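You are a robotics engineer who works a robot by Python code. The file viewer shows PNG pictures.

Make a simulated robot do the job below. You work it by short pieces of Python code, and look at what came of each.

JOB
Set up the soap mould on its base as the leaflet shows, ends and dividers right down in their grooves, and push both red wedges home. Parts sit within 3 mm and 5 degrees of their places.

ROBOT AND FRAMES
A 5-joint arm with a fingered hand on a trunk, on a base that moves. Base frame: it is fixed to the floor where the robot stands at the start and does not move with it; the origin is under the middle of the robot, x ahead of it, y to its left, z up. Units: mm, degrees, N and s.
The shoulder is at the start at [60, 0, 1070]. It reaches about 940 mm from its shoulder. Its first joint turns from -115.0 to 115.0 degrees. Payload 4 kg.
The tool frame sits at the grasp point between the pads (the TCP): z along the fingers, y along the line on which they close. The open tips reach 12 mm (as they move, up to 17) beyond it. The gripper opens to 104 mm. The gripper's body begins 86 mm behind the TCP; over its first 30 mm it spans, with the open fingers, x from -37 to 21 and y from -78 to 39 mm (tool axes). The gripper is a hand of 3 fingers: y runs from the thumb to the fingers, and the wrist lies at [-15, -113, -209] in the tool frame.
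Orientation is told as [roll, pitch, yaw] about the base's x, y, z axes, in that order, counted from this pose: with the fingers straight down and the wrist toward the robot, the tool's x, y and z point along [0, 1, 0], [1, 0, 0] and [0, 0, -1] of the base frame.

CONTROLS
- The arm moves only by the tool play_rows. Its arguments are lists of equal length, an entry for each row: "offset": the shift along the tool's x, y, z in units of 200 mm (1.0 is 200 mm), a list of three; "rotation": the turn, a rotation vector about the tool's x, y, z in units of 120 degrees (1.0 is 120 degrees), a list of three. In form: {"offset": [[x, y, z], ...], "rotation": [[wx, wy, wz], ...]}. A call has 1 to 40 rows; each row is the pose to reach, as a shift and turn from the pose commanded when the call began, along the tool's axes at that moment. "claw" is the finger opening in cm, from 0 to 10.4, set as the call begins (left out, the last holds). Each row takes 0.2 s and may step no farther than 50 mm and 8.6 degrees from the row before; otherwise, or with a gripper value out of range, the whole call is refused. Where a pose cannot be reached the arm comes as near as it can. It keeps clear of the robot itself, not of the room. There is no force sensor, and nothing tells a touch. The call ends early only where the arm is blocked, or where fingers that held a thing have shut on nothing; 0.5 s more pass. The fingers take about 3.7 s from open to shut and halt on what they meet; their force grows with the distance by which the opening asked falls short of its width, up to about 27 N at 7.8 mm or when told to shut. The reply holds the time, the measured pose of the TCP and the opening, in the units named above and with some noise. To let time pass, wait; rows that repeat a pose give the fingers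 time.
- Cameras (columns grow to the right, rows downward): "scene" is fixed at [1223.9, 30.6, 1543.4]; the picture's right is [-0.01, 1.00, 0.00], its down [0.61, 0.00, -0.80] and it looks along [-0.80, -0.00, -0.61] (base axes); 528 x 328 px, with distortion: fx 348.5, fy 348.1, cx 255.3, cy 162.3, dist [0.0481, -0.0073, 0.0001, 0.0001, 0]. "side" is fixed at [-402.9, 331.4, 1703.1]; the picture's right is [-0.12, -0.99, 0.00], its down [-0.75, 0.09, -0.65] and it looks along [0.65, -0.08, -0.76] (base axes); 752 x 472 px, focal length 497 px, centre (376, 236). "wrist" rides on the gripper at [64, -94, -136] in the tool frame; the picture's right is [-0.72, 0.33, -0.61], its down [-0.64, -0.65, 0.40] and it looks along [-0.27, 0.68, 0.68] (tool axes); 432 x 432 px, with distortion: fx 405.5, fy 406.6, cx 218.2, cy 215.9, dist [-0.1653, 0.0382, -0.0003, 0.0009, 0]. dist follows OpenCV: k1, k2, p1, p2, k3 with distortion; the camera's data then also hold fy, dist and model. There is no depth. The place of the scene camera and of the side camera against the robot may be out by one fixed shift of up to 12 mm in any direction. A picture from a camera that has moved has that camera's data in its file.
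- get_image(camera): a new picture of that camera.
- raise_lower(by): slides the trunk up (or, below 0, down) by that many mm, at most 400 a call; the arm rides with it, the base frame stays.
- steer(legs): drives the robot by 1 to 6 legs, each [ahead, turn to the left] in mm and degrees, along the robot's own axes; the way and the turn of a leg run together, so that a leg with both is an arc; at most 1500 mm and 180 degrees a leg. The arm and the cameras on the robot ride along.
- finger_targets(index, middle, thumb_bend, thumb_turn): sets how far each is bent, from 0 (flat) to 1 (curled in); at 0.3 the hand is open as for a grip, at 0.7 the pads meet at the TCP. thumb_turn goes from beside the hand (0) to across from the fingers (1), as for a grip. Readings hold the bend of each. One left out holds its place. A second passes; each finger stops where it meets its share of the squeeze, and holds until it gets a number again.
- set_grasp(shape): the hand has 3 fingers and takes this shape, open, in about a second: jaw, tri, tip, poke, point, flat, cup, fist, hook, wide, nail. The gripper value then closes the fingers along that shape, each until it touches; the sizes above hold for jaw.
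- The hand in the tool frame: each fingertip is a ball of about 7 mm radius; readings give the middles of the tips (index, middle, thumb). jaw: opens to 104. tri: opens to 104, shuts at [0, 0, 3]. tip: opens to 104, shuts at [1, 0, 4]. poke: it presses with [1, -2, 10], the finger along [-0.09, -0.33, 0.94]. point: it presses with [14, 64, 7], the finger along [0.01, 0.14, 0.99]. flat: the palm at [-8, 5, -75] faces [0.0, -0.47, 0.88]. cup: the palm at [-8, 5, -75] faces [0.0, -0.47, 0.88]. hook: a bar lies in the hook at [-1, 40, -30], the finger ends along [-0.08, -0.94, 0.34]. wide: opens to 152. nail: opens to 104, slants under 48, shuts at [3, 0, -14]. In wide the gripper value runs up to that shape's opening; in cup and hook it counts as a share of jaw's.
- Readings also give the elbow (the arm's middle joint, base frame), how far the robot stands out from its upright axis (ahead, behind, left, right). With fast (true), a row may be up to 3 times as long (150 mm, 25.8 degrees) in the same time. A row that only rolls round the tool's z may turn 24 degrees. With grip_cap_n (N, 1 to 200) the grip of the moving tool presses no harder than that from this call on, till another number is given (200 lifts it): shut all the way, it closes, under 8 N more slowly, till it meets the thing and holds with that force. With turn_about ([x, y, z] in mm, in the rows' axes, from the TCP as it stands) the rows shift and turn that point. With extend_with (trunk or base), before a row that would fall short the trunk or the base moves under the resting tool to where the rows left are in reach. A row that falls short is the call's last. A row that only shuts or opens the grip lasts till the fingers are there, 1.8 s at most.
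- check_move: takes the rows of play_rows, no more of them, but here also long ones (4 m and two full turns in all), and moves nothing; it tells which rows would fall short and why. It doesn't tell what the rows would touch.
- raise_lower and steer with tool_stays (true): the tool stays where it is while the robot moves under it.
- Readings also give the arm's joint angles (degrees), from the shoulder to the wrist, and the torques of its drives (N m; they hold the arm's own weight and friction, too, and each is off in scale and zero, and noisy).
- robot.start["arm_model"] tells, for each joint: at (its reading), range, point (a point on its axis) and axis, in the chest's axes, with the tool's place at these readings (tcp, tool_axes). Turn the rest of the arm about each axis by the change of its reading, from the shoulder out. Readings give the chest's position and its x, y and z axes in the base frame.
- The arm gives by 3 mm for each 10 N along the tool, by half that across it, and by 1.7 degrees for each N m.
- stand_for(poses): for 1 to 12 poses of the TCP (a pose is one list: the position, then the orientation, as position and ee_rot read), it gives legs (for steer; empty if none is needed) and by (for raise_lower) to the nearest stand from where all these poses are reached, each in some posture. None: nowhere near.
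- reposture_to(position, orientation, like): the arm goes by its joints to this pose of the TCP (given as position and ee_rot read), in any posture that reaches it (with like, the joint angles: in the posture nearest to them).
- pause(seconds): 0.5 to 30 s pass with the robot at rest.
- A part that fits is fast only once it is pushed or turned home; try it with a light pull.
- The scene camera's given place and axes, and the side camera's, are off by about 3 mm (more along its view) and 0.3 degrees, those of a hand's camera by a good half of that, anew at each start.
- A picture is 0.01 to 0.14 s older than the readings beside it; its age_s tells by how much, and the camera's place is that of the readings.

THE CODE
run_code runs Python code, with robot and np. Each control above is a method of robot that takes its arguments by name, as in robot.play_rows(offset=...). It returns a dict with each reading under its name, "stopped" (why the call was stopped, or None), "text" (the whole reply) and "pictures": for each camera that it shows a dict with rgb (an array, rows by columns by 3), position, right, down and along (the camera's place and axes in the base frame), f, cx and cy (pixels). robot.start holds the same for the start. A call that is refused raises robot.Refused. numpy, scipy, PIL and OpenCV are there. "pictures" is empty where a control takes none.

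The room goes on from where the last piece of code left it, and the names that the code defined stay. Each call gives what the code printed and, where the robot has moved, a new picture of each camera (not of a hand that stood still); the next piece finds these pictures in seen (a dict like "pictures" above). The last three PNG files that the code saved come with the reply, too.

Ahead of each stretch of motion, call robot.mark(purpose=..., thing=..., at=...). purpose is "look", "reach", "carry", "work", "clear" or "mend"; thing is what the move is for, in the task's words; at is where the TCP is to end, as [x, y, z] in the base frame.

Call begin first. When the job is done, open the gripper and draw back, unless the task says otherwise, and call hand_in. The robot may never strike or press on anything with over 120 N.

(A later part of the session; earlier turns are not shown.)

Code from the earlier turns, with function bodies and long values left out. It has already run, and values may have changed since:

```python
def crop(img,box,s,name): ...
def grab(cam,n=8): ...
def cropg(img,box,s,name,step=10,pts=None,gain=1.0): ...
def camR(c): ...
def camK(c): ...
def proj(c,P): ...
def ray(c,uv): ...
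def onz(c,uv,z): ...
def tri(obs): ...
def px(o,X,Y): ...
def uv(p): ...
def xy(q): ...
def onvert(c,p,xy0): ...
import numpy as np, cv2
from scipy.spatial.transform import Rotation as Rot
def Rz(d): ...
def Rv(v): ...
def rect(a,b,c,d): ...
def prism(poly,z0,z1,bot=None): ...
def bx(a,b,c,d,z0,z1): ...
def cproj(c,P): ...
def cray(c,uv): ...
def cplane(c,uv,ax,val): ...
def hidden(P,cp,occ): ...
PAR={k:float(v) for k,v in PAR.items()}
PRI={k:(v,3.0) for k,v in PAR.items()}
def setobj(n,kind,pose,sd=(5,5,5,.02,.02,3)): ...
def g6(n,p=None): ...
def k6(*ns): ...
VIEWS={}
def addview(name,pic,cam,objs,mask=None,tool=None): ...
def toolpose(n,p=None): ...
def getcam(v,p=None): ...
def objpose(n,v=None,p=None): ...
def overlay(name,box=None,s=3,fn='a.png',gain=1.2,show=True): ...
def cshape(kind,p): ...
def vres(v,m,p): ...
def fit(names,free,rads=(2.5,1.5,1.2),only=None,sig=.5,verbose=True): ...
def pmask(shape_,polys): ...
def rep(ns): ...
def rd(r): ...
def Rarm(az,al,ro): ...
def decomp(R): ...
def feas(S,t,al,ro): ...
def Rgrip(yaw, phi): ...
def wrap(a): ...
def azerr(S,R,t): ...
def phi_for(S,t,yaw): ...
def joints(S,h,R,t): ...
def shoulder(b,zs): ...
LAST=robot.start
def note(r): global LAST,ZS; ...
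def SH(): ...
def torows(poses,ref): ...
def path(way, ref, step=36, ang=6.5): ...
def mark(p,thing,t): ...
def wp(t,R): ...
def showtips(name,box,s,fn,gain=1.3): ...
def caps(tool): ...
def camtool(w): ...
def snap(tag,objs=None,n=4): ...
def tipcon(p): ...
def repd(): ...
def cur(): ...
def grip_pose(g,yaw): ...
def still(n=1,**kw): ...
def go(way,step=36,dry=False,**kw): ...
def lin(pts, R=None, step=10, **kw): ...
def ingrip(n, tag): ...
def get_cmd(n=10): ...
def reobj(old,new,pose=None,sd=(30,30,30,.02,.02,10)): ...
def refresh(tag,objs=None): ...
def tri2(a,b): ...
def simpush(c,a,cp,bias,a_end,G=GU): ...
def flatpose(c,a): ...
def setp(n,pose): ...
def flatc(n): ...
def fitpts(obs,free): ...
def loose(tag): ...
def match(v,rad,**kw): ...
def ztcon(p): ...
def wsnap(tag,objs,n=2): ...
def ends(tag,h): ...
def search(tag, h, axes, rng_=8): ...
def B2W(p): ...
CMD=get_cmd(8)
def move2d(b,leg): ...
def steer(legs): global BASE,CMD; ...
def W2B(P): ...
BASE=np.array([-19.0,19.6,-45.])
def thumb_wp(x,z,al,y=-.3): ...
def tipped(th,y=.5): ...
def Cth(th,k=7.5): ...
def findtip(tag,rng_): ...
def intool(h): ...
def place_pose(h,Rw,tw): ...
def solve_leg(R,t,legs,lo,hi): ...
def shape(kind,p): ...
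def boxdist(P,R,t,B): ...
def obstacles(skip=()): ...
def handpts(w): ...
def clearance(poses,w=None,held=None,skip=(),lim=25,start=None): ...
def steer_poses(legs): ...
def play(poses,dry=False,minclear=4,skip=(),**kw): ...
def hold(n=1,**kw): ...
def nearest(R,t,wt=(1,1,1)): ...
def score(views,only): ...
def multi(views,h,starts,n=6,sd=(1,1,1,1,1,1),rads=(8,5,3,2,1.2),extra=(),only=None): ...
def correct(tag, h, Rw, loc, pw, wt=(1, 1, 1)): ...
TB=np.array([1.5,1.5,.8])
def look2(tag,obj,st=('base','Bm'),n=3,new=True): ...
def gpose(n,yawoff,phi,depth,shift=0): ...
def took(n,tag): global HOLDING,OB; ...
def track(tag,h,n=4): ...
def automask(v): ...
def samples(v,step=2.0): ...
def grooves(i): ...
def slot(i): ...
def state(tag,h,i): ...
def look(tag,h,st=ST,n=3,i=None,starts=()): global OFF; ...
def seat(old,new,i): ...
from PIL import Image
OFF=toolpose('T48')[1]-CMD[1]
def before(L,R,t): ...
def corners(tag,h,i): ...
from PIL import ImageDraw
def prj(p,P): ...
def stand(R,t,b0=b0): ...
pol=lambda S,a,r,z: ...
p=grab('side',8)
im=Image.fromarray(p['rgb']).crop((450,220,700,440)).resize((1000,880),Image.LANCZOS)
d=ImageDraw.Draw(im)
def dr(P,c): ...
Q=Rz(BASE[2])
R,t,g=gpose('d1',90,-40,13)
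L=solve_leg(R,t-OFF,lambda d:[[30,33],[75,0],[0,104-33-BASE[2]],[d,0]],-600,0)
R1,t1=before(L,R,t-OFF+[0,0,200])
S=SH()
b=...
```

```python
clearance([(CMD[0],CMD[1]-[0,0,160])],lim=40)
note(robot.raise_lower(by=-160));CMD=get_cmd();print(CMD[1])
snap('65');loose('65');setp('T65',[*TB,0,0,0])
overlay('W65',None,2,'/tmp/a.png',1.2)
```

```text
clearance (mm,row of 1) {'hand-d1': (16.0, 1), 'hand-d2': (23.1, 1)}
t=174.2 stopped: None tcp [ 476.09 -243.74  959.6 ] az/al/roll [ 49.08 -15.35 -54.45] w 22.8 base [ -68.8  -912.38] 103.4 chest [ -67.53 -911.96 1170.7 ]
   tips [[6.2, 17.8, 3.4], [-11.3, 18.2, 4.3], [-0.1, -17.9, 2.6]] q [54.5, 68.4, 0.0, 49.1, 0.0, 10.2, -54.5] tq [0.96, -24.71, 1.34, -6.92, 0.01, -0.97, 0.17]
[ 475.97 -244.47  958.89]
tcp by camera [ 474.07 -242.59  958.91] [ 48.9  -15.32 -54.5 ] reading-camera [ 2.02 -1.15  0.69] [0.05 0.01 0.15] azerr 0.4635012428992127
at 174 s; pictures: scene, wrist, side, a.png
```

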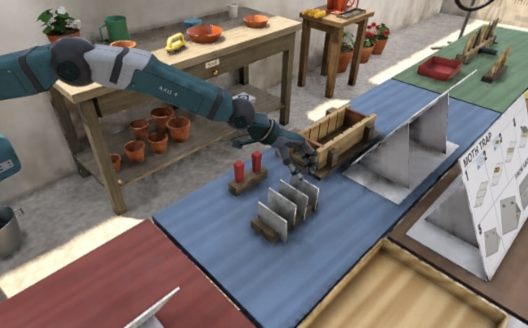

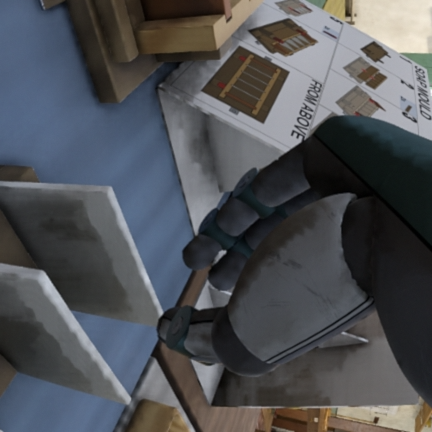

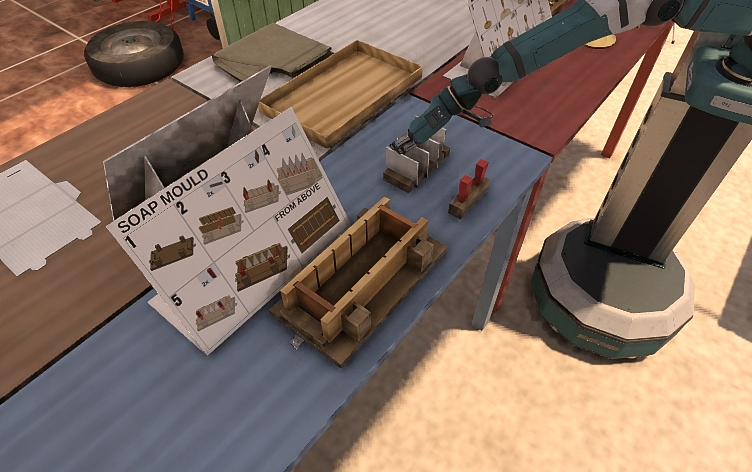

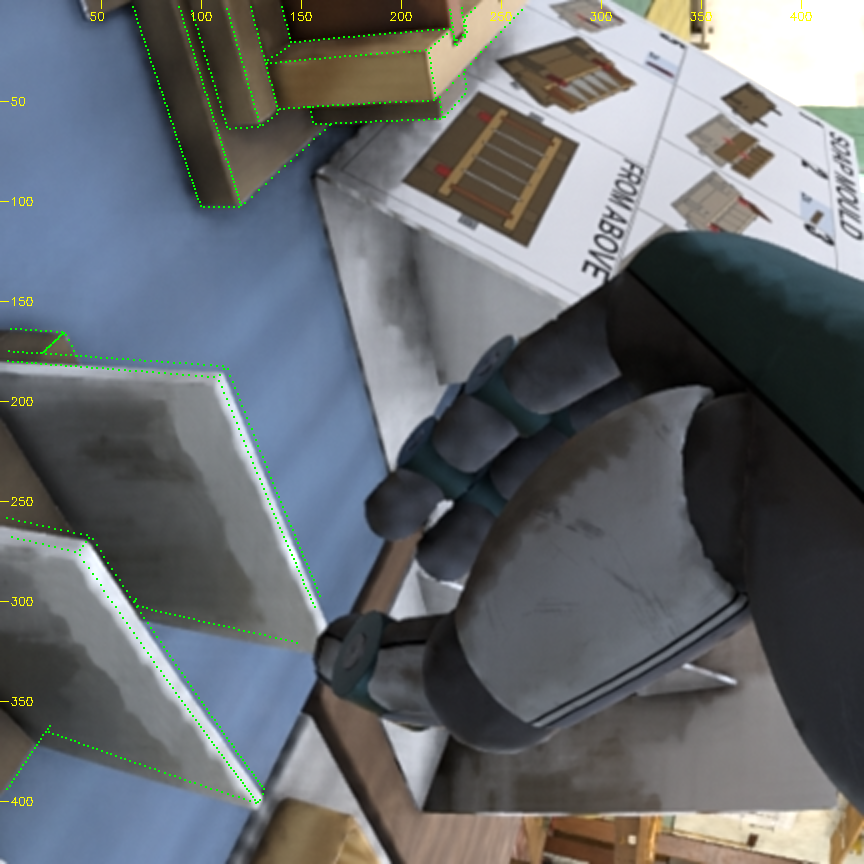

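```python
print(PRI['Dl'],PRI['Dt'],PRI['Dh'],PRI['d1.z'],PRI['d1.c'],PRI['d1.a'])
fit(['W65'],k6('T65'),rads=(3,2,1.2),only=['base','Bm','E0'])
fr=[f'd{i}.{a}' for i in (1,2,3,4) for a in 'xyac']
fit(['W65','D64','S64','D65','S65'],k6('T65')+fr+['Dl','Dt','Dh'],rads=(6,4,3,2,1.2),only=['base','Bm','E0','d1','d2','d3','d4'])
rep(['T65','d1','d2','d3','d4']);print(PAR['Dl'],PAR['Dt'],PAR['Dh'])
OFF=toolpose('T65')[1]-CMD[1];print(OFF)
overlay('W65',(0,150,200,420),3.5 if False else 4,'/tmp/a.png',1.2);overlay('D64',(370,100,470,200),9,'/tmp/b.png',1.0)
```

```text
(np.float64(93.8285984636311), 0.3) (np.float64(3.553847385266346), 0.3) (np.float64(83.65143777122492), 0.3) (841, 20) (0.0, 1) (0.0, 3)
{'W65': (423, 0.36)}
{'W65': (706, 0.29), 'D64': (635, 0.15), 'S64': (265, 0.15), 'D65': (628, 0.15), 'S65': (207, 0.17)}
T65 [ 1.84  1.15  1.92 -0.05 -0.03  0.09]
d1 [ 474.94 -241.5   846.37   -2.9     0.     -0.43]
d2 [ 472.3  -283.34  846.37   -2.09    0.      0.03]
d3 [ 473.01 -328.09  846.38   -0.49    0.     -0.34]
d4 [ 492.81 -383.25  846.37    0.5    -0.     -0.13]
93.96042143914053 3.9128105949866523 83.66694153700954
[-0.06  3.03  1.94]
at 174 s; pictures: a.png, b.png
```

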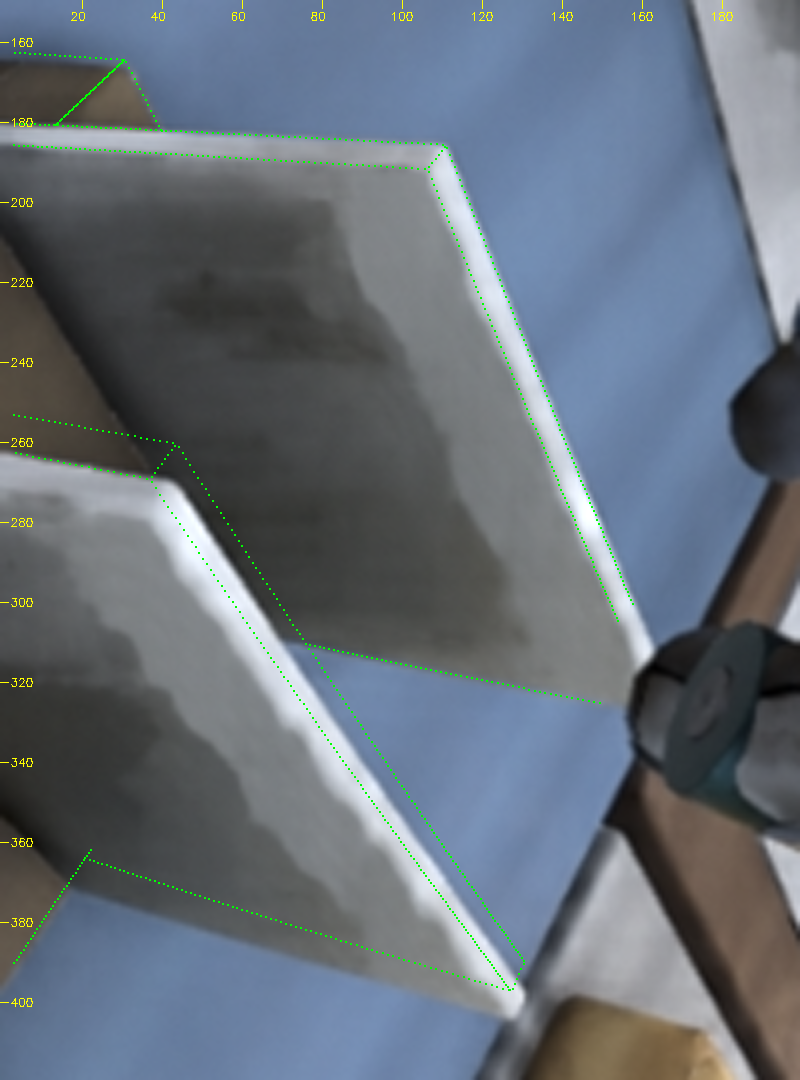

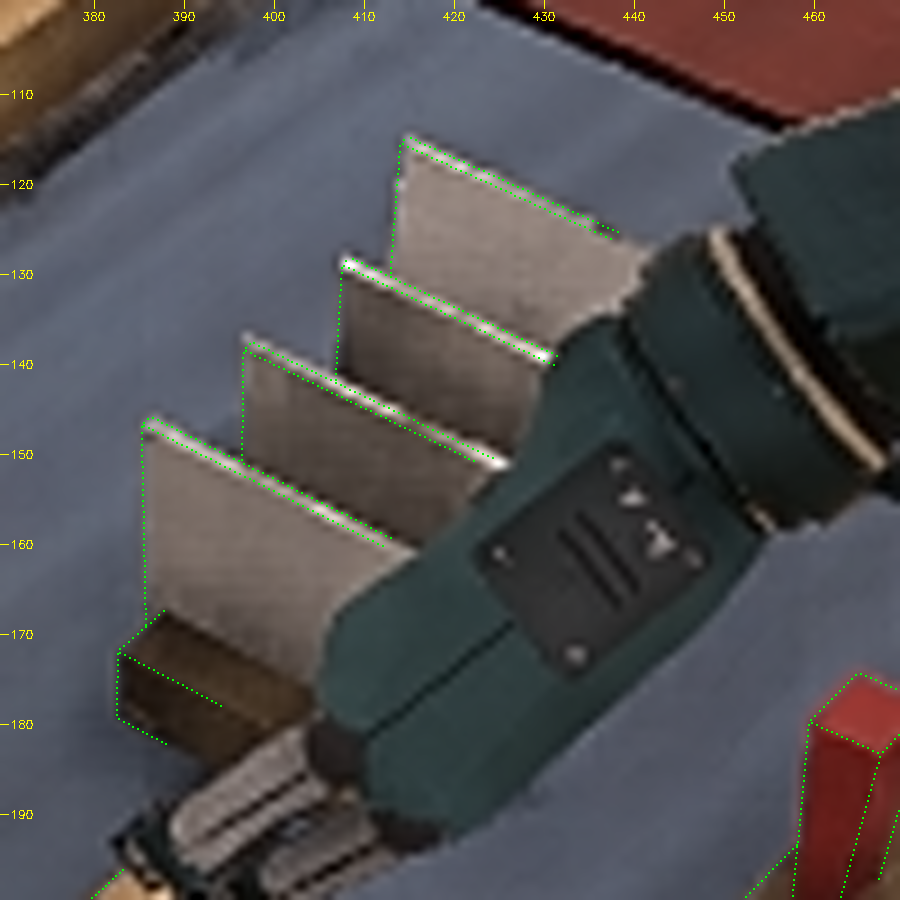

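```python
PAR['d2.y']=-287.2;PAR['d2.x']=474.5;PAR['d2.a']=-2.6;PAR['d3.y']=-329;PAR['d3.a']=0
VV=['W65','D64','S64','D65','S65']
fit(['W65'],[f'd2.{a}' for a in 'xyac'],rads=(4,3,2,1.2),only=['d2'])
PRI['Dt']=(3.9,.5);PRI['Dl']=(94.5,1);PRI['Dh']=(84,1)
fit(VV,k6('T65')+fr+['Dl','Dt','Dh'],rads=(2,1.5,1.2),only=['base','Bm','E0','d1','d2','d3','d4'])
rep(['T65','d1','d2','d3','d4']);print(PAR['Dl'],PAR['Dt'],PAR['Dh'])
OFF=toolpose('T65')[1]-CMD[1];print(OFF)
overlay('W65',(0,150,200,420),4,'/tmp/a.png',1.2)
BASE[:2]=uv(LAST['chest position'])[:2]
R,t,g=gpose('d1',90,-40,14,0);R,t=grip_pose(g-OFF,PAR['d1.c']+90);print(g,t-CMD[1])
clearance([(R,t+OFF)],w=18,start=(R,t+OFF+[0,0,30]))
```

```text
{'W65': (221, 0.24)}
{'W65': (890, 0.23), 'D64': (633, 0.15), 'S64': (264, 0.15), 'D65': (626, 0.15), 'S65': (205, 0.16)}
T65 [ 1.86  1.35  1.74 -0.03 -0.01  0.06]
d1 [ 474.66 -241.43  846.37   -2.69    0.     -0.11]
d2 [ 474.48 -286.78  846.37   -2.84    0.     -0.07]
d3 [ 472.71 -328.    846.38   -0.72    0.     -0.71]
d4 [ 492.52 -382.99  846.37    0.38   -0.     -0.27]
94.52459010953118 4.020036643349911 83.9645182412362
[-0.05  3.23  1.76]
phi -40.17969423224539 tcp [ 472.46 -239.67  917.17] joints [ 54.13  73.05  47.39   7.17 -54.52 665.46]
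[ 474.67 -238.15  916.26] [ -3.51   4.8  -41.72]
clearance (mm,row of 1) {'hand-d1': (4.8, 1), 'hand-d2': (7.7, 1)}
at 174 s; pictures: a.png
```

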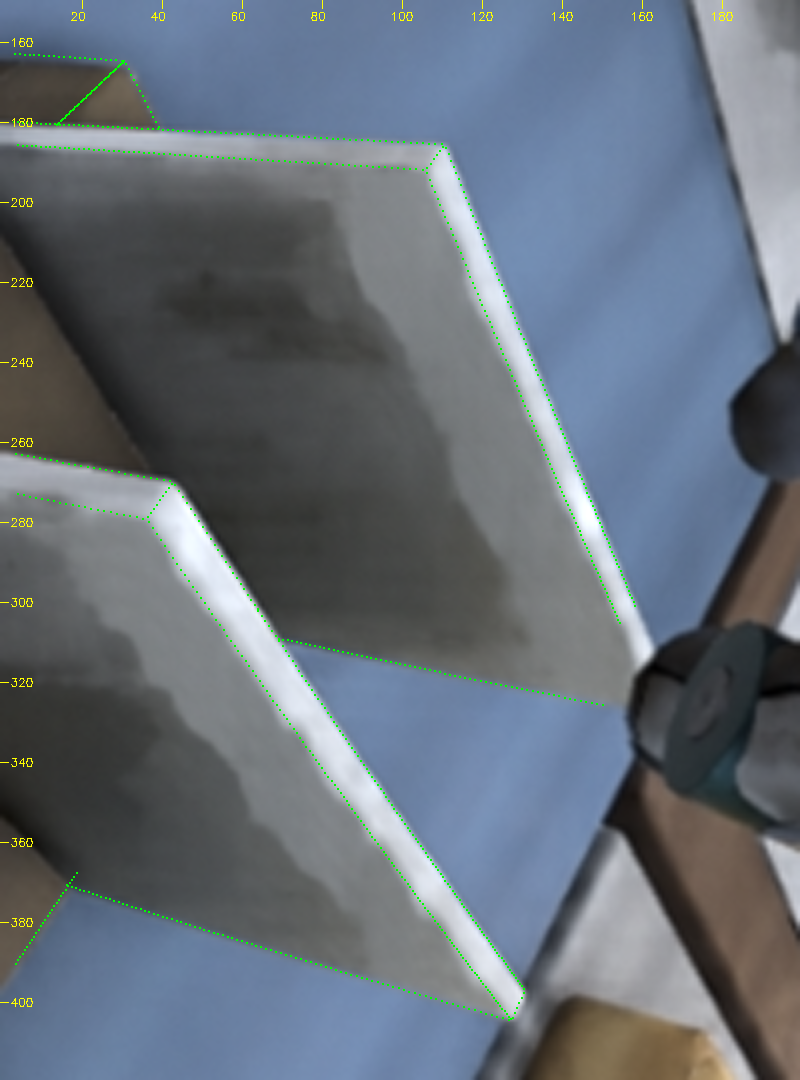

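```python
g[1]=-240.3;R,t=grip_pose(g-OFF,PAR['d1.c']+90)
mark('reach','first divider',t)
lin([t+[0,0,28],t],R=R,step=14,claw=1.8,skip=('d1',),minclear=1)
hold(claw=0.0,grip_cap_n=8)
took('d1','66')
overlay('W66',None,2,'/tmp/a.png')
```

```text
phi -40.335686397583125 tcp [ 472.45 -241.83  917.16] joints [ 54.22  72.58  48.39   6.53 -54.67 663.58]
clearance (mm,row of 4) {'hand-d2': (2.2, 4)}
t=175.4 stopped: None tcp [ 474.12 -241.48  916.9 ] az/al/roll [ 49.21 -15.55 -54.56] w 18.1 base [ -68.8  -912.38] 103.4 chest [ -67.53 -911.81 1170.8 ]
   tips [[5.0, 16.4, 4.0], [-10.9, 16.0, 3.9], [-0.8, -16.2, 3.5]] q [54.2, 73.2, 0.0, 47.2, 0.0, 7.1, -54.5] tq [1.03, -25.58, 1.42, -7.33, -0.06, -1.0, 0.09]
{"joints allow a turn about the tool's z of": [0.0, 0.0]}
   actual-cmd [-1.24  1.59 -0.64] [ 0.15  0.02 -0.2 ] read-cmd [ 1.66  0.35 -0.26]
t=176.9 stopped: None tcp [ 473.9  -241.55  916.8 ] az/al/roll [ 49.21 -15.55 -54.56] w 0.8 base [ -68.8  -912.38] 103.4 chest [ -67.6  -911.88 1170.7 ]
   tips [[6.0, 4.6, 4.4], [-10.7, 5.7, 3.5], [-0.3, -9.8, 2.8]] q [54.2, 73.2, 0.0, 47.2, 0.0, 7.1, -54.5] tq [0.66, -25.94, 1.1, -7.08, -0.01, -0.85, 0.11]
{"joints allow a turn about the tool's z of": [0.0, 0.0]}
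   actual-cmd [-1.42  1.6  -0.8 ] [ 0.14  0.03 -0.19] read-cmd [ 1.45  0.28 -0.36]
   [60.84] [-0.85 -1.12  1.64  1.17  0.26 -0.19]
   [58.59] [-0.76 -1.1   1.5   1.04  0.36 -0.26]
   [43.83] [-0.73 -1.76 -0.47 -1.63  2.84 -1.22]
at 177 s; pictures: scene, wrist, side, a.png
```

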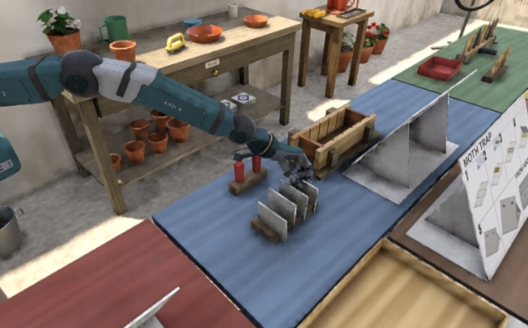

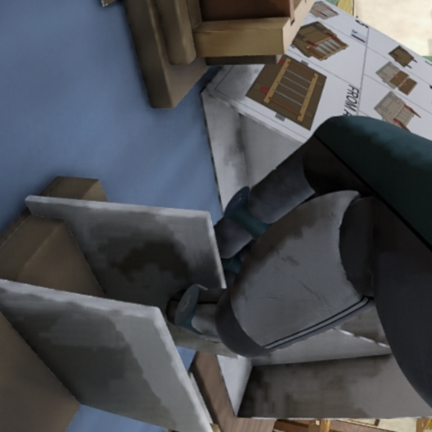

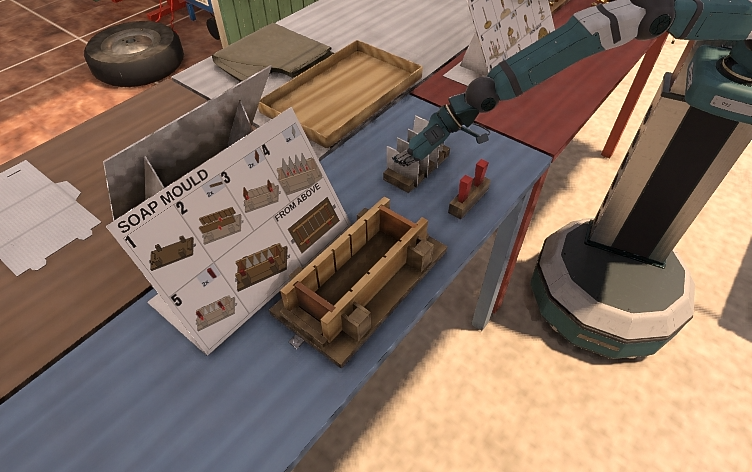

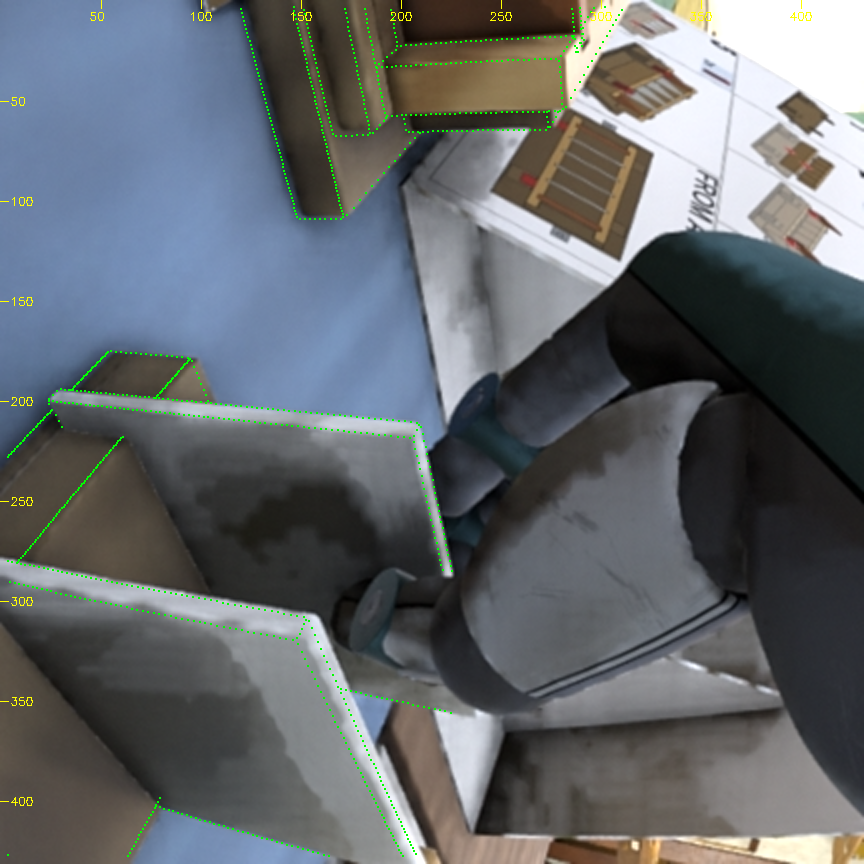

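```python
def liftout(h,i,name):
    Rs,ps,Ls=slot(i)
    Rp=Rs@Rz(-PAR[h[:-1]+'.c'])@CMD[0];Ri,ti=intool(h);tp=ps+[0,0,3]-Rp@ti-OFF
    mark('carry',name,tp-[0,0,73])
    L=solve_leg(Rp,tp,lambda d:[[d,0]],0,800)
    R1,t1=before(L,Rp,tp+[0,0,32]);print(t1);t0=CMD[1]
    poses=[(CMD[0],t0+[0,0,z]) for z in (5,13,24,42,66)]
    poses+=path([wp(t0*.85+t1*.15+[0,0,80],R1),wp(t1,R1)],poses[-1],30)
    play(poses,skip=('table','rack'),minclear=1.5)
h='d1h';liftout(h,1,'first divider')
ST=('base','Bm','Am','E5','E0')
look('67',h,st=ST+('d2','d3'),i=1);overlay('W67',None,2,'/tmp/a.png')
```

```text
legs [[277.1361576404627, 0]] base [-132.   -642.42  103.45] joints [ 53.91  51.48  75.49   0.54 -54.67 594.52]
[ 427.82 -287.3  1032.43]
clearance (mm,row of 11) {'hand-d2': (10.0, 1), 'part-table': (10.7, 1)}
t=179.5 stopped: None tcp [ 426.88 -286.87 1032.5 ] az/al/roll [ 49.67 -15.64 -54.3 ] w 0.6 base [ -68.8  -912.38] 103.4 chest [ -67.6  -912.03 1170.7 ]
   tips [[6.0, 4.6, 4.4], [-10.7, 5.7, 3.5], [-0.3, -9.8, 2.8]] q [53.8, 48.5, 0.0, 75.1, 0.0, 3.8, -54.3] tq [0.36, -21.87, 1.09, -7.69, -0.05, -0.9, 0.13]
{"joints allow a turn about the tool's z of": [0.0, 0.0]}
   actual-cmd [-2.69  0.72  0.98] [ 0.33  0.14 -0.3 ] read-cmd [-0.94  0.43  0.07]
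tcp by camera [ 425.13 -286.58 1033.41] [ 49.48 -15.65 -54.27] reading-camera [ 1.76 -0.3  -0.91] [-0.03 -0.01  0.2 ] azerr 0.2951068060791613
  scores [97.18 97.11 96.77 55.65]
{'W67': (1163, 0.31), 'S67': (299, 0.15), 'D67': (827, 0.16)}
T67 [ 2.03  2.02  0.33  0.09 -0.17  0.2 ]
d1h [ 0.33 -5.02  1.94 -1.64 -1.12 -3.  ]
tool-cmd [-0.66  2.75  1.31]
slot half length 48.7; bottom near [  16.93 -271.26   33.87] far [ 111.31 -275.96   36.09] turn [-4.05 -1.25 -2.9 ]
at 180 s; pictures: scene, wrist, side, a.png
```

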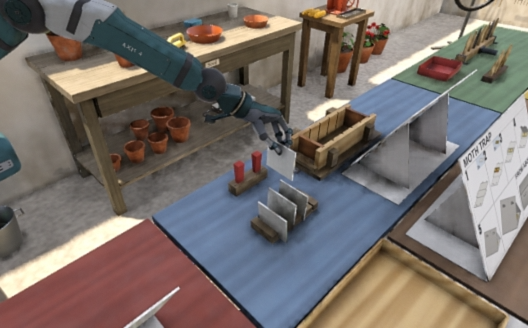

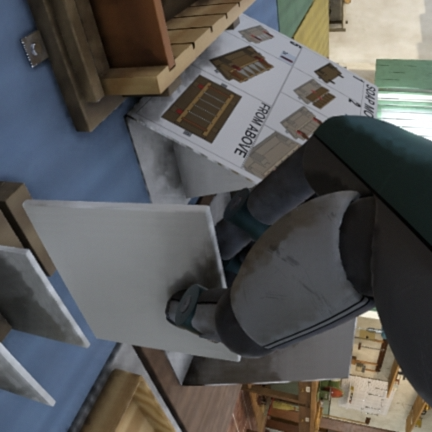

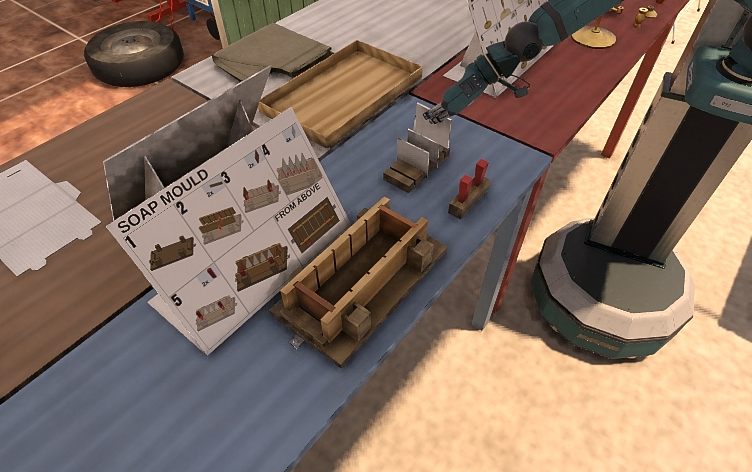

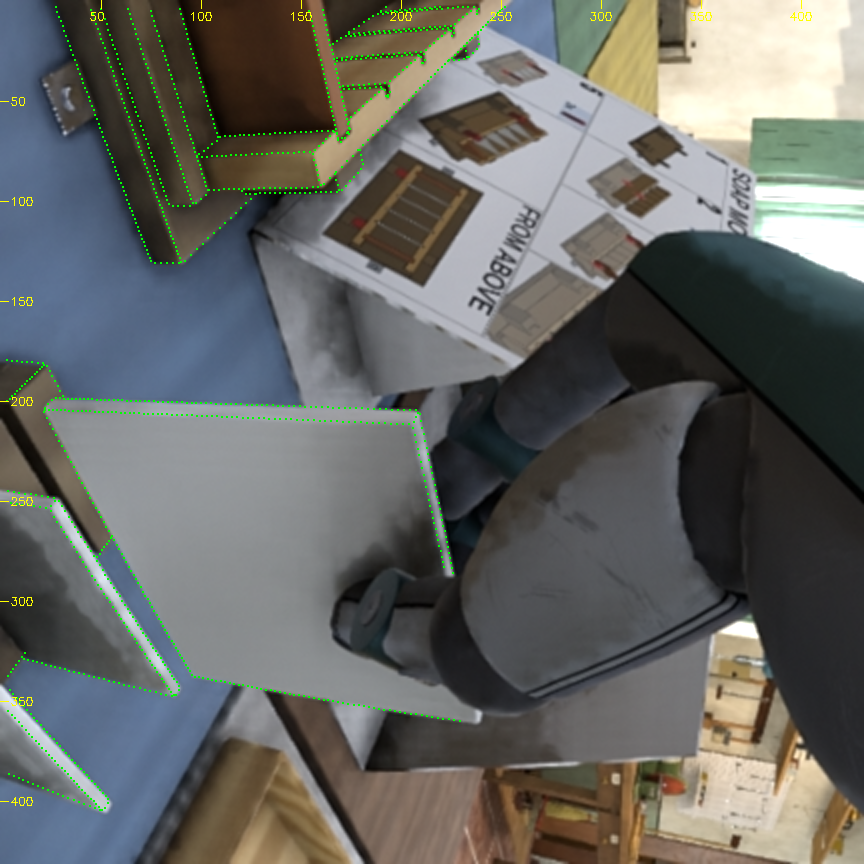

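```python
def drive_to(h,i,tag):
    Rs,ps,Ls=slot(i)
    Rp,tp=place_pose(h,Rs,ps+[0,0,3]);tp=tp-OFF
    L=solve_leg(Rp,tp,lambda d:[[d,0]],0,800);cl=clearance(steer_poses(L),held=h,lim=40)
    print('line distance',np.cross([np.cos(np.radians(BASE[2])),np.sin(np.radians(BASE[2])),0],[228-BASE[0],-640-BASE[1],0])[2])
    assert all(v[0]>12 for v in cl.values())
    steer(L);look(tag,h,st=ST,i=i);overlay('W'+tag,None,2,'/tmp/a.png')
    return correct(tag,h,Rs,[0,0,0],ps+[0,0,4],wt=(1,1,5))
R2,t2=drive_to(h,1,'68')
```

```text
legs [[174.3197323978972, 0]] base [-108.08 -742.42  103.45] joints [ 48.41  62.48  55.18   7.07 -50.07 649.64]
base centre to nearest table leg 351 end tcp [ 387.26 -117.76 1032.43]
clearance (mm,row of 5) {'part-d2': (31.6, 1)}
line distance -350.68802702704573
t=181.2 stopped: None tcp [ 385.8  -115.97 1032.7 ] az/al/roll [ 49.81 -15.55 -54.56] w 0.6 base [-107.06 -743.03] 103.6 chest [-107.48 -742.89 1170.2 ]
   tips [[6.0, 4.6, 4.4], [-10.7, 5.7, 3.5], [-0.3, -9.8, 2.8]] q [53.9, 48.6, 0.0, 74.9, 0.0, 4.0, -54.7] tq [1.65, -22.51, 1.23, -7.48, -0.04, -0.84, 0.07]
planned [-108.08 -742.42  103.45] by cmd [-108.31 -742.27    0.48] 103.6062768671831 [ 0.03 -0.  ] by chest [-107.48 -742.89 1170.2 ] 103.56065657768659
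azerr 0.02259263113853649
tcp by camera [ 385.13 -115.1  1032.2 ] [ 49.53 -15.58 -54.62] reading-camera [ 0.66 -0.86  0.5 ] [0.01 0.05 0.24] azerr 0.400522078574312
  scores [99.71 99.64 99.11 67.4 ]
{'W68': (1194, 0.19), 'S68': (275, 0.16), 'D68': (835, 0.16)}
T68 [1.55 1.66 1.19 0.21 0.03 0.31]
d1h [-0.05 -5.12  2.08 -1.48 -1.06 -2.9 ]
tool-cmd [0.83 3.23 0.48]
slot half length 48.7; bottom near [ -23.34 -100.62   33.77] far [  71.08 -104.55   35.82] turn [-4.   -1.16 -2.43]
   azerr 0.692552489490339
   residual turn [0.35 0.51 0.03] shift [-22.26  97.09 -30.6 ]
at 181 s; pictures: scene, wrist, side, a.png
```

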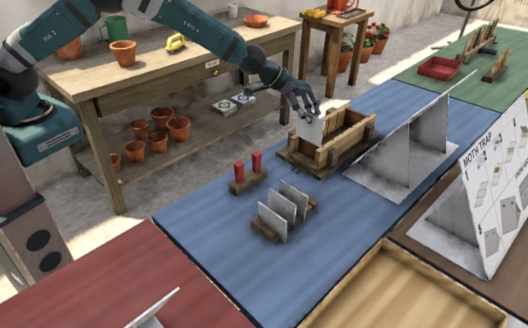

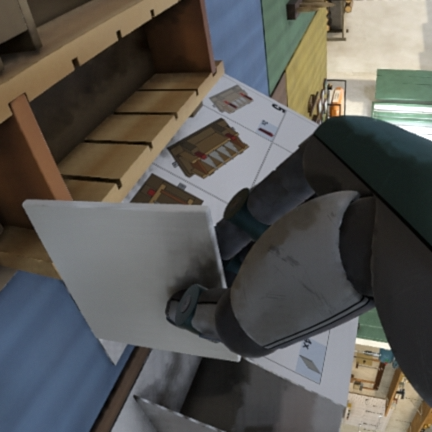

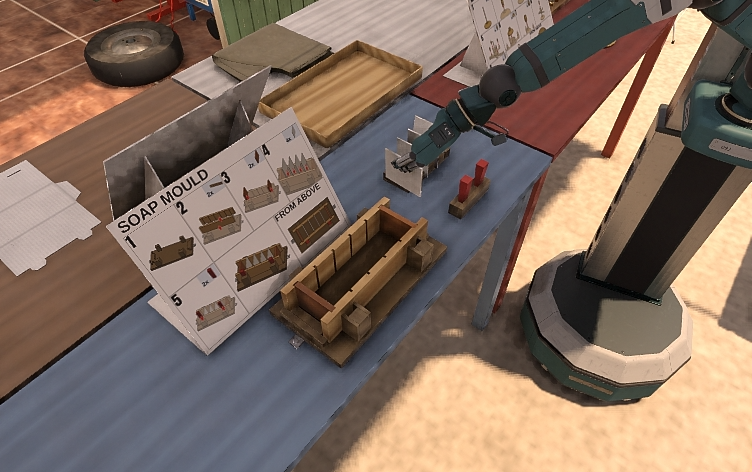

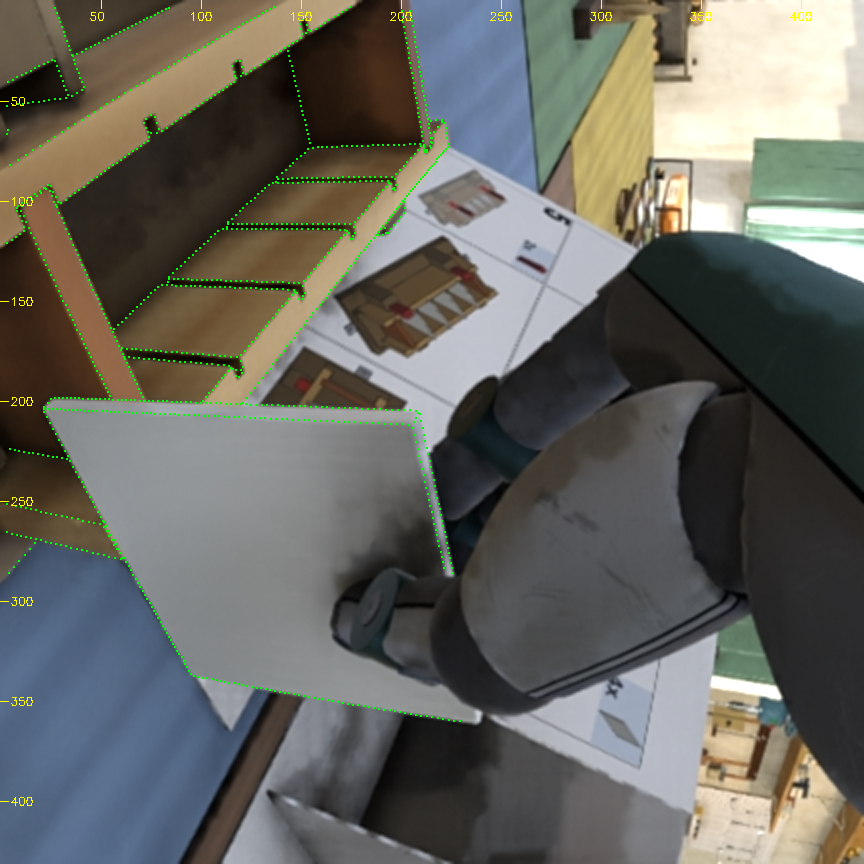

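```python
def hover(R2,t2,h,i,tag):
    poses=path([wp(t2*.75+CMD[1]*.25+[0,0,14],R2),wp(t2+[0,0,9],R2)],CMD,30)+[(R2,t2+[0,0,4]),(R2,t2)]
    play(poses,minclear=None);lk(tag,h,i)
def lk(tag,h,i):
    look(tag,h,st=ST,i=i);overlay('W'+tag,(0,165,70,235),9,'/tmp/a.png',1.5);overlay('W'+tag,(60,300,130,370),9,'/tmp/b.png',1.5)
    a,b=Image.open('/tmp/a.png'),Image.open('/tmp/b.png');im=Image.new('RGB',(a.width*2,a.height));im.paste(a,(0,0));im.paste(b,(a.width,0));import os;os.remove('/tmp/a.png');os.remove('/tmp/b.png');im.save('/tmp/c.png')
hover(R2,t2,h,1,'69')
```

```text
clearance (mm,row of 8) {'part-base': (23.0, 8), 'part-Am': (3.7, 8), 'part-Bm': (2.9, 8)}
t=183.7 stopped: None tcp [ 363.95  -18.46 1002.1 ] az/al/roll [ 55.2  -17.74 -49.63] w 0.5 base [-107.06 -743.17] 103.5 chest [-107.83 -743.52 1170.6 ]
   tips [[6.0, 4.6, 4.4], [-10.7, 5.7, 3.5], [-0.3, -9.8, 2.8]] q [48.4, 62.8, 0.0, 53.9, 0.0, 8.5, -49.6] tq [0.51, -24.52, 1.46, -7.54, 0.01, -0.89, 0.16]
{"joints allow a turn about the tool's z of": [0.0, 0.0]}
   actual-cmd [-1.21  2.67 -0.28] [-0.    0.15 -0.17] read-cmd [ 0.35  1.13 -0.21]
tcp by camera [ 362.38  -16.91 1002.03] [ 54.99 -17.87 -49.56] reading-camera [ 1.57 -1.54  0.07] [-0.13  0.02  0.25] azerr 0.32886934683205027
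  scores [94.23 94.   93.12 77.98]
{'W69': (1521, 0.2), 'S69': (283, 0.16), 'D69': (759, 0.17)}
T69 [ 1.84  1.78  0.85  0.19 -0.02  0.27]
d1h [ 0.14 -6.33  2.38 -2.46 -0.95 -2.19]
tool-cmd [0.62 4.45 0.57]
slot half length 48.7; bottom near [-47.21  -0.7    4.7 ] far [47.3   0.53  3.55] turn [-0.71  0.69  0.75]
at 184 s; pictures: scene, wrist, side, c.png
```

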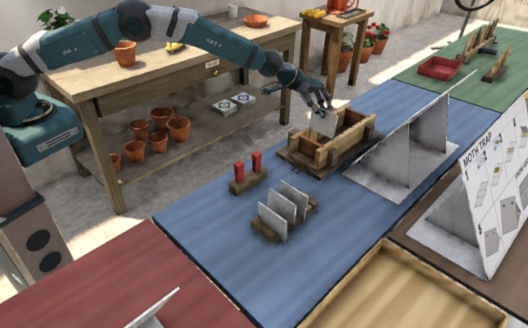

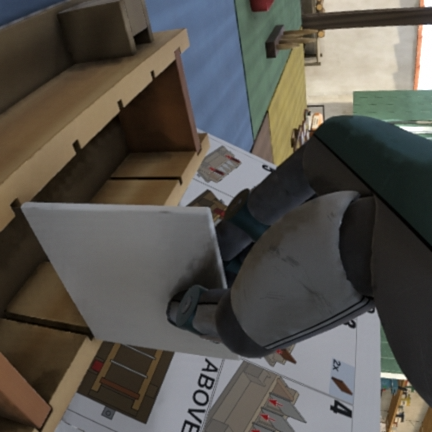

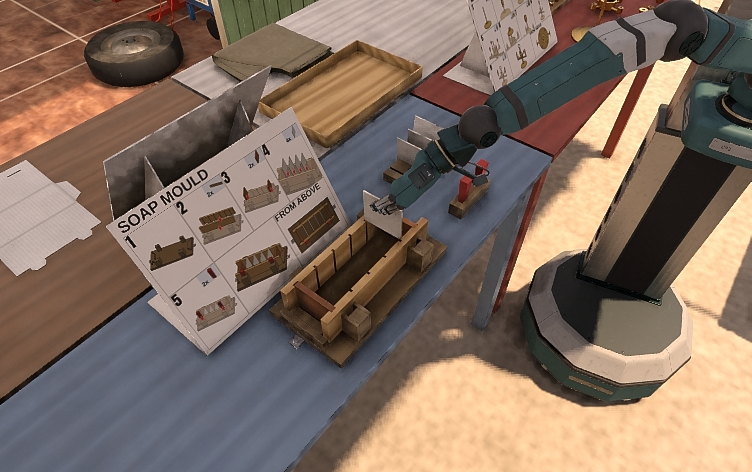

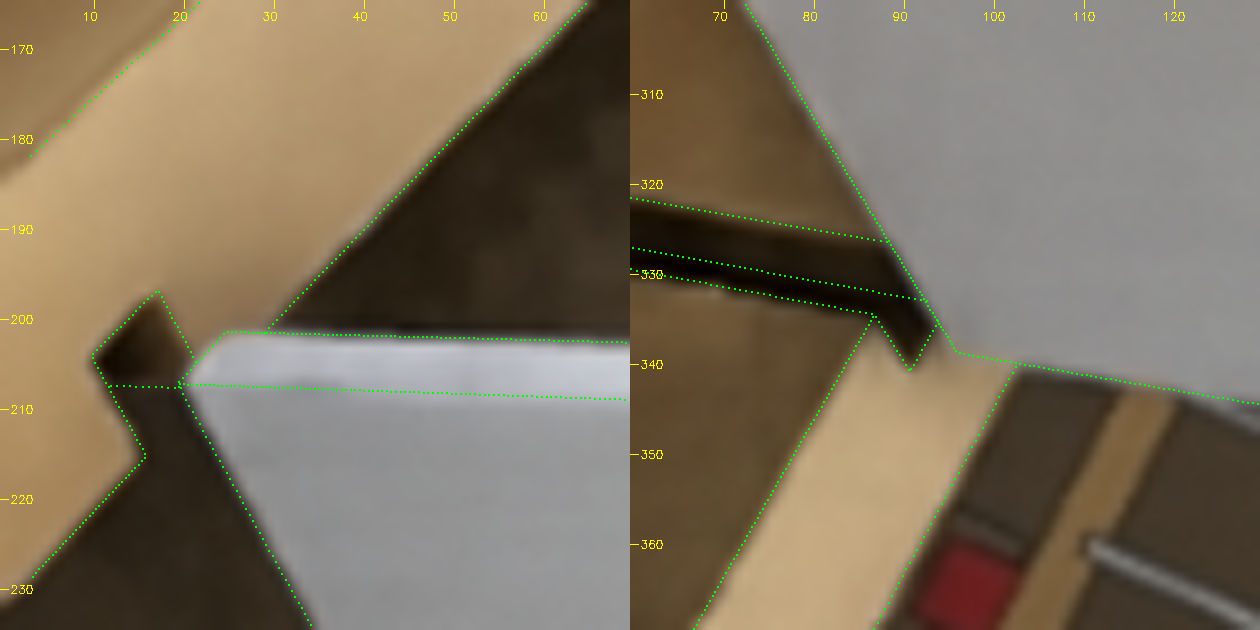

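```python
def trim(tag,new,h,i,z=1.6,keep=0.7,dy=0):
    Rs,ps,Ls=slot(i);Ro,to=objpose(h,VIEWS['W'+tag]);w=np.degrees(Rot.from_matrix(Rs.T@Ro).as_rotvec())
    R2,t2=correct(tag,h,Rs@Rv([w[0]*keep,w[1]*keep,0]),[0,0,0],ps+[0,dy,z],wt=(1,1,6))
    lin([t2],R=R2,step=3,minclear=None);lk(new,h,i);return corners(new,h,i)
def ok(c,ty=0.45): return abs(c[:,1]).max()<ty and abs(c[:,0].mean())<0.9
c=trim('69','70',h,1)
if ok(c): lin([CMD[1]+[0,0,-c[:,2].mean()-5]],step=3.5,minclear=None);lk('71',h,1)
```

```text
azerr 1.013059220320315
   residual turn [0.52 0.76 0.03] shift [ 0.62 -0.8  -2.53]
clearance (mm,row of 1) {'part-base': (20.4, 1), 'part-Am': (1.9, 1), 'part-Bm': (0.0, 1)}
t=184.5 stopped: None tcp [363.03 -20.65 998.7 ] az/al/roll [ 54.99 -18.14 -48.65] w 0.5 base [-107.06 -743.17] 103.5 chest [-107.9  -743.59 1170.6 ]
   tips [[6.0, 4.6, 4.4], [-10.7, 5.7, 3.5], [-0.3, -9.8, 2.8]] q [48.6, 62.6, 0.0, 55.0, 0.0, 7.2, -48.7] tq [0.69, -24.92, 1.35, -7.93, 0.0, -0.9, 0.1]
{"joints allow a turn about the tool's z of": [0.0, 0.0]}
   actual-cmd [-2.44  0.27 -0.74] [-0.01 -0.   -0.19] read-cmd [-1.18 -0.27 -1.08]
tcp by camera [361.77 -20.11 999.04] [ 54.77 -18.22 -48.65] reading-camera [ 1.26 -0.54 -0.34] [-0.07  0.05  0.22] azerr 0.44233079465860214
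  scores [95.96 95.61 95.57 93.32]
{'W70': (1566, 0.21), 'S70': (282, 0.16), 'D70': (760, 0.17)}
T70 [ 2.31  3.11  1.68  0.43 -0.08  0.33]
d1h [ 0.06 -6.39  2.38 -2.47 -0.93 -2.19]
tool-cmd [-0.13  3.38  0.95]
slot half length 48.7; bottom near [-47.89  -0.9    2.78] far [46.62 -0.76  1.05] turn [0.25 1.05 0.08]
at 184 s; pictures: scene, wrist, side, c.png
```

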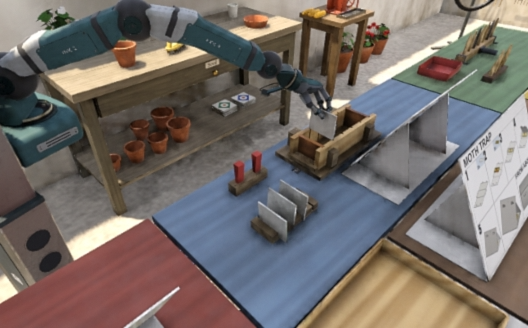

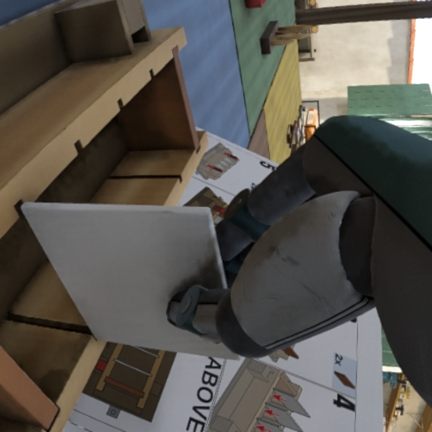

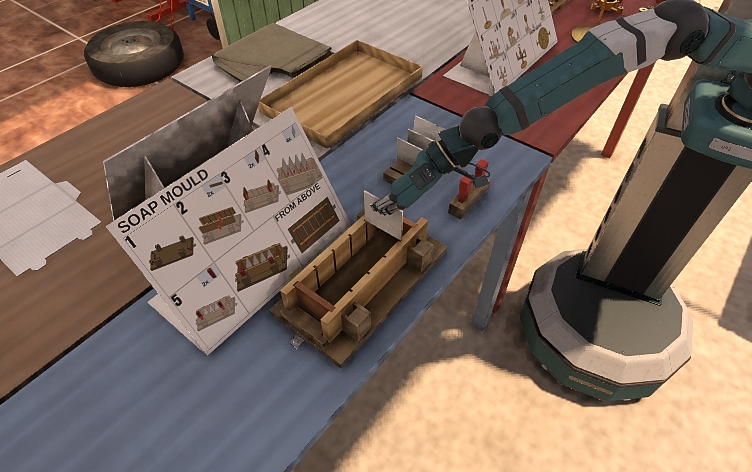

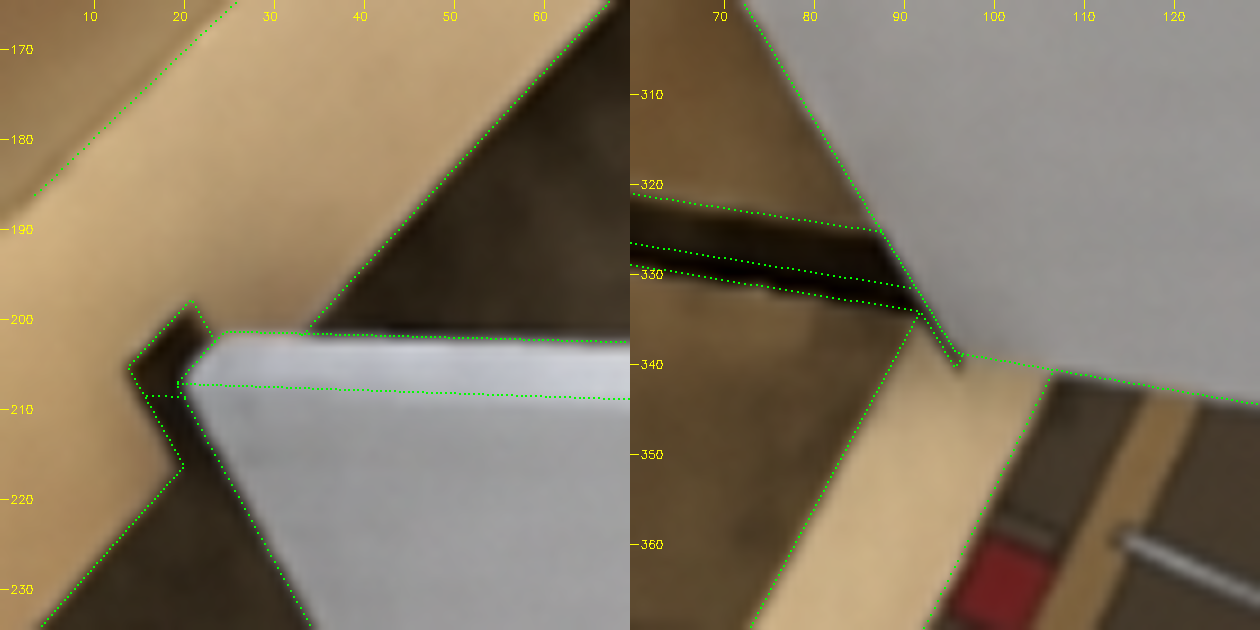

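```python
def nudge(c,new,h,i,dz=-0.5,k=1.0):
    lin([CMD[1]+[-c[:,0].mean()*k,-c[:,1].mean()*k,dz]],step=3,minclear=None);lk(new,h,i);return corners(new,h,i)
c=nudge(c,'71',h,1,-0.4,.9)
if ok(c): lin([CMD[1]+[0,0,-c[:,2].mean()-5]],step=3.5,minclear=None);lk('72',h,1)
```

```text
clearance (mm,row of 1) {'part-base': (20.0, 1), 'part-Am': (1.6, 1), 'part-Bm': (-0.4, 1)}
t=185.0 stopped: None tcp [365.01 -19.23 999.5 ] az/al/roll [ 54.97 -18.28 -48.67] w 0.5 base [-107.06 -743.17] 103.5 chest [-107.69 -743.38 1170.6 ]
   tips [[6.0, 4.6, 4.4], [-10.7, 5.7, 3.5], [-0.3, -9.8, 2.8]] q [48.6, 62.9, 0.0, 54.3, 0.0, 7.6, -48.7] tq [0.4, -24.9, 1.03, -7.11, -0.03, -1.0, 0.15]
{"joints allow a turn about the tool's z of": [0.0, 0.0]}
   actual-cmd [-1.91  1.98  0.6 ] [ 0.    0.04 -0.08] read-cmd [0.22 0.4  0.12]
tcp by camera [362.87 -17.65 999.98] [ 54.91 -18.21 -48.61] reading-camera [ 2.14 -1.58 -0.48] [ 0.02 -0.08  0.1 ] azerr 0.30941273986618967
  scores [93.31 93.04 86.96 75.63]
{'W71': (1516, 0.21), 'S71': (282, 0.16), 'D71': (759, 0.17)}
T71 [ 2.01  1.88  0.58  0.18 -0.08  0.29]
d1h [ 0.2  -6.32  2.36 -2.46 -0.97 -2.22]
tool-cmd [0.09 3.86 1.18]
slot half length 48.7; bottom near [-47.     0.07   2.6 ] far [47.51  0.28  0.87] turn [0.02 1.05 0.13]
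clearance (mm,row of 2) {'part-base': (15.5, 2), 'part-Am': (-3.2, 2), 'part-Bm': (-3.3, 1)}
t=185.7 stopped: None tcp [364.87 -17.82 992.8 ] az/al/roll [ 55.3  -18.16 -48.48] w 0.5 base [-107.06 -743.17] 103.5 chest [-107.76 -743.45 1170.6 ]
   tips [[6.0, 4.6, 4.4], [-10.7, 5.7, 3.5], [-0.3, -9.8, 2.8]] q [48.5, 63.6, 0.0, 54.0, 0.0, 7.1, -48.7] tq [0.77, -25.12, 0.74, -7.71, 0.07, -0.99, 0.13]
{"joints allow a turn about the tool's z of": [0.0, 0.0]}
   actual-cmd [-0.55  0.9   0.77] [-0.01  0.   -0.11] read-cmd [0.08 1.81 0.15]
tcp by camera [364.23 -18.73 993.42] [ 54.85 -18.22 -48.65] reading-camera [ 0.63  0.91 -0.62] [0.03 0.15 0.35] azerr 0.22876368640180544
  scores [94.03 92.92 92.57 82.74]
{'W72': (1573, 0.21), 'S72': (281, 0.16), 'D72': (768, 0.17)}
T72 [ 0.55  3.89  0.39  0.2  -0.02  0.34]
d1h [ 0.2  -6.48  2.31 -2.66 -0.91 -2.17]
tool-cmd [0.   4.79 1.16]
slot half length 48.7; bottom near [-47.12   0.8   -4.13] far [47.38  1.12 -6.01] turn [-0.18  1.14  0.19]
at 186 s; pictures: scene, wrist, side, c.png
```

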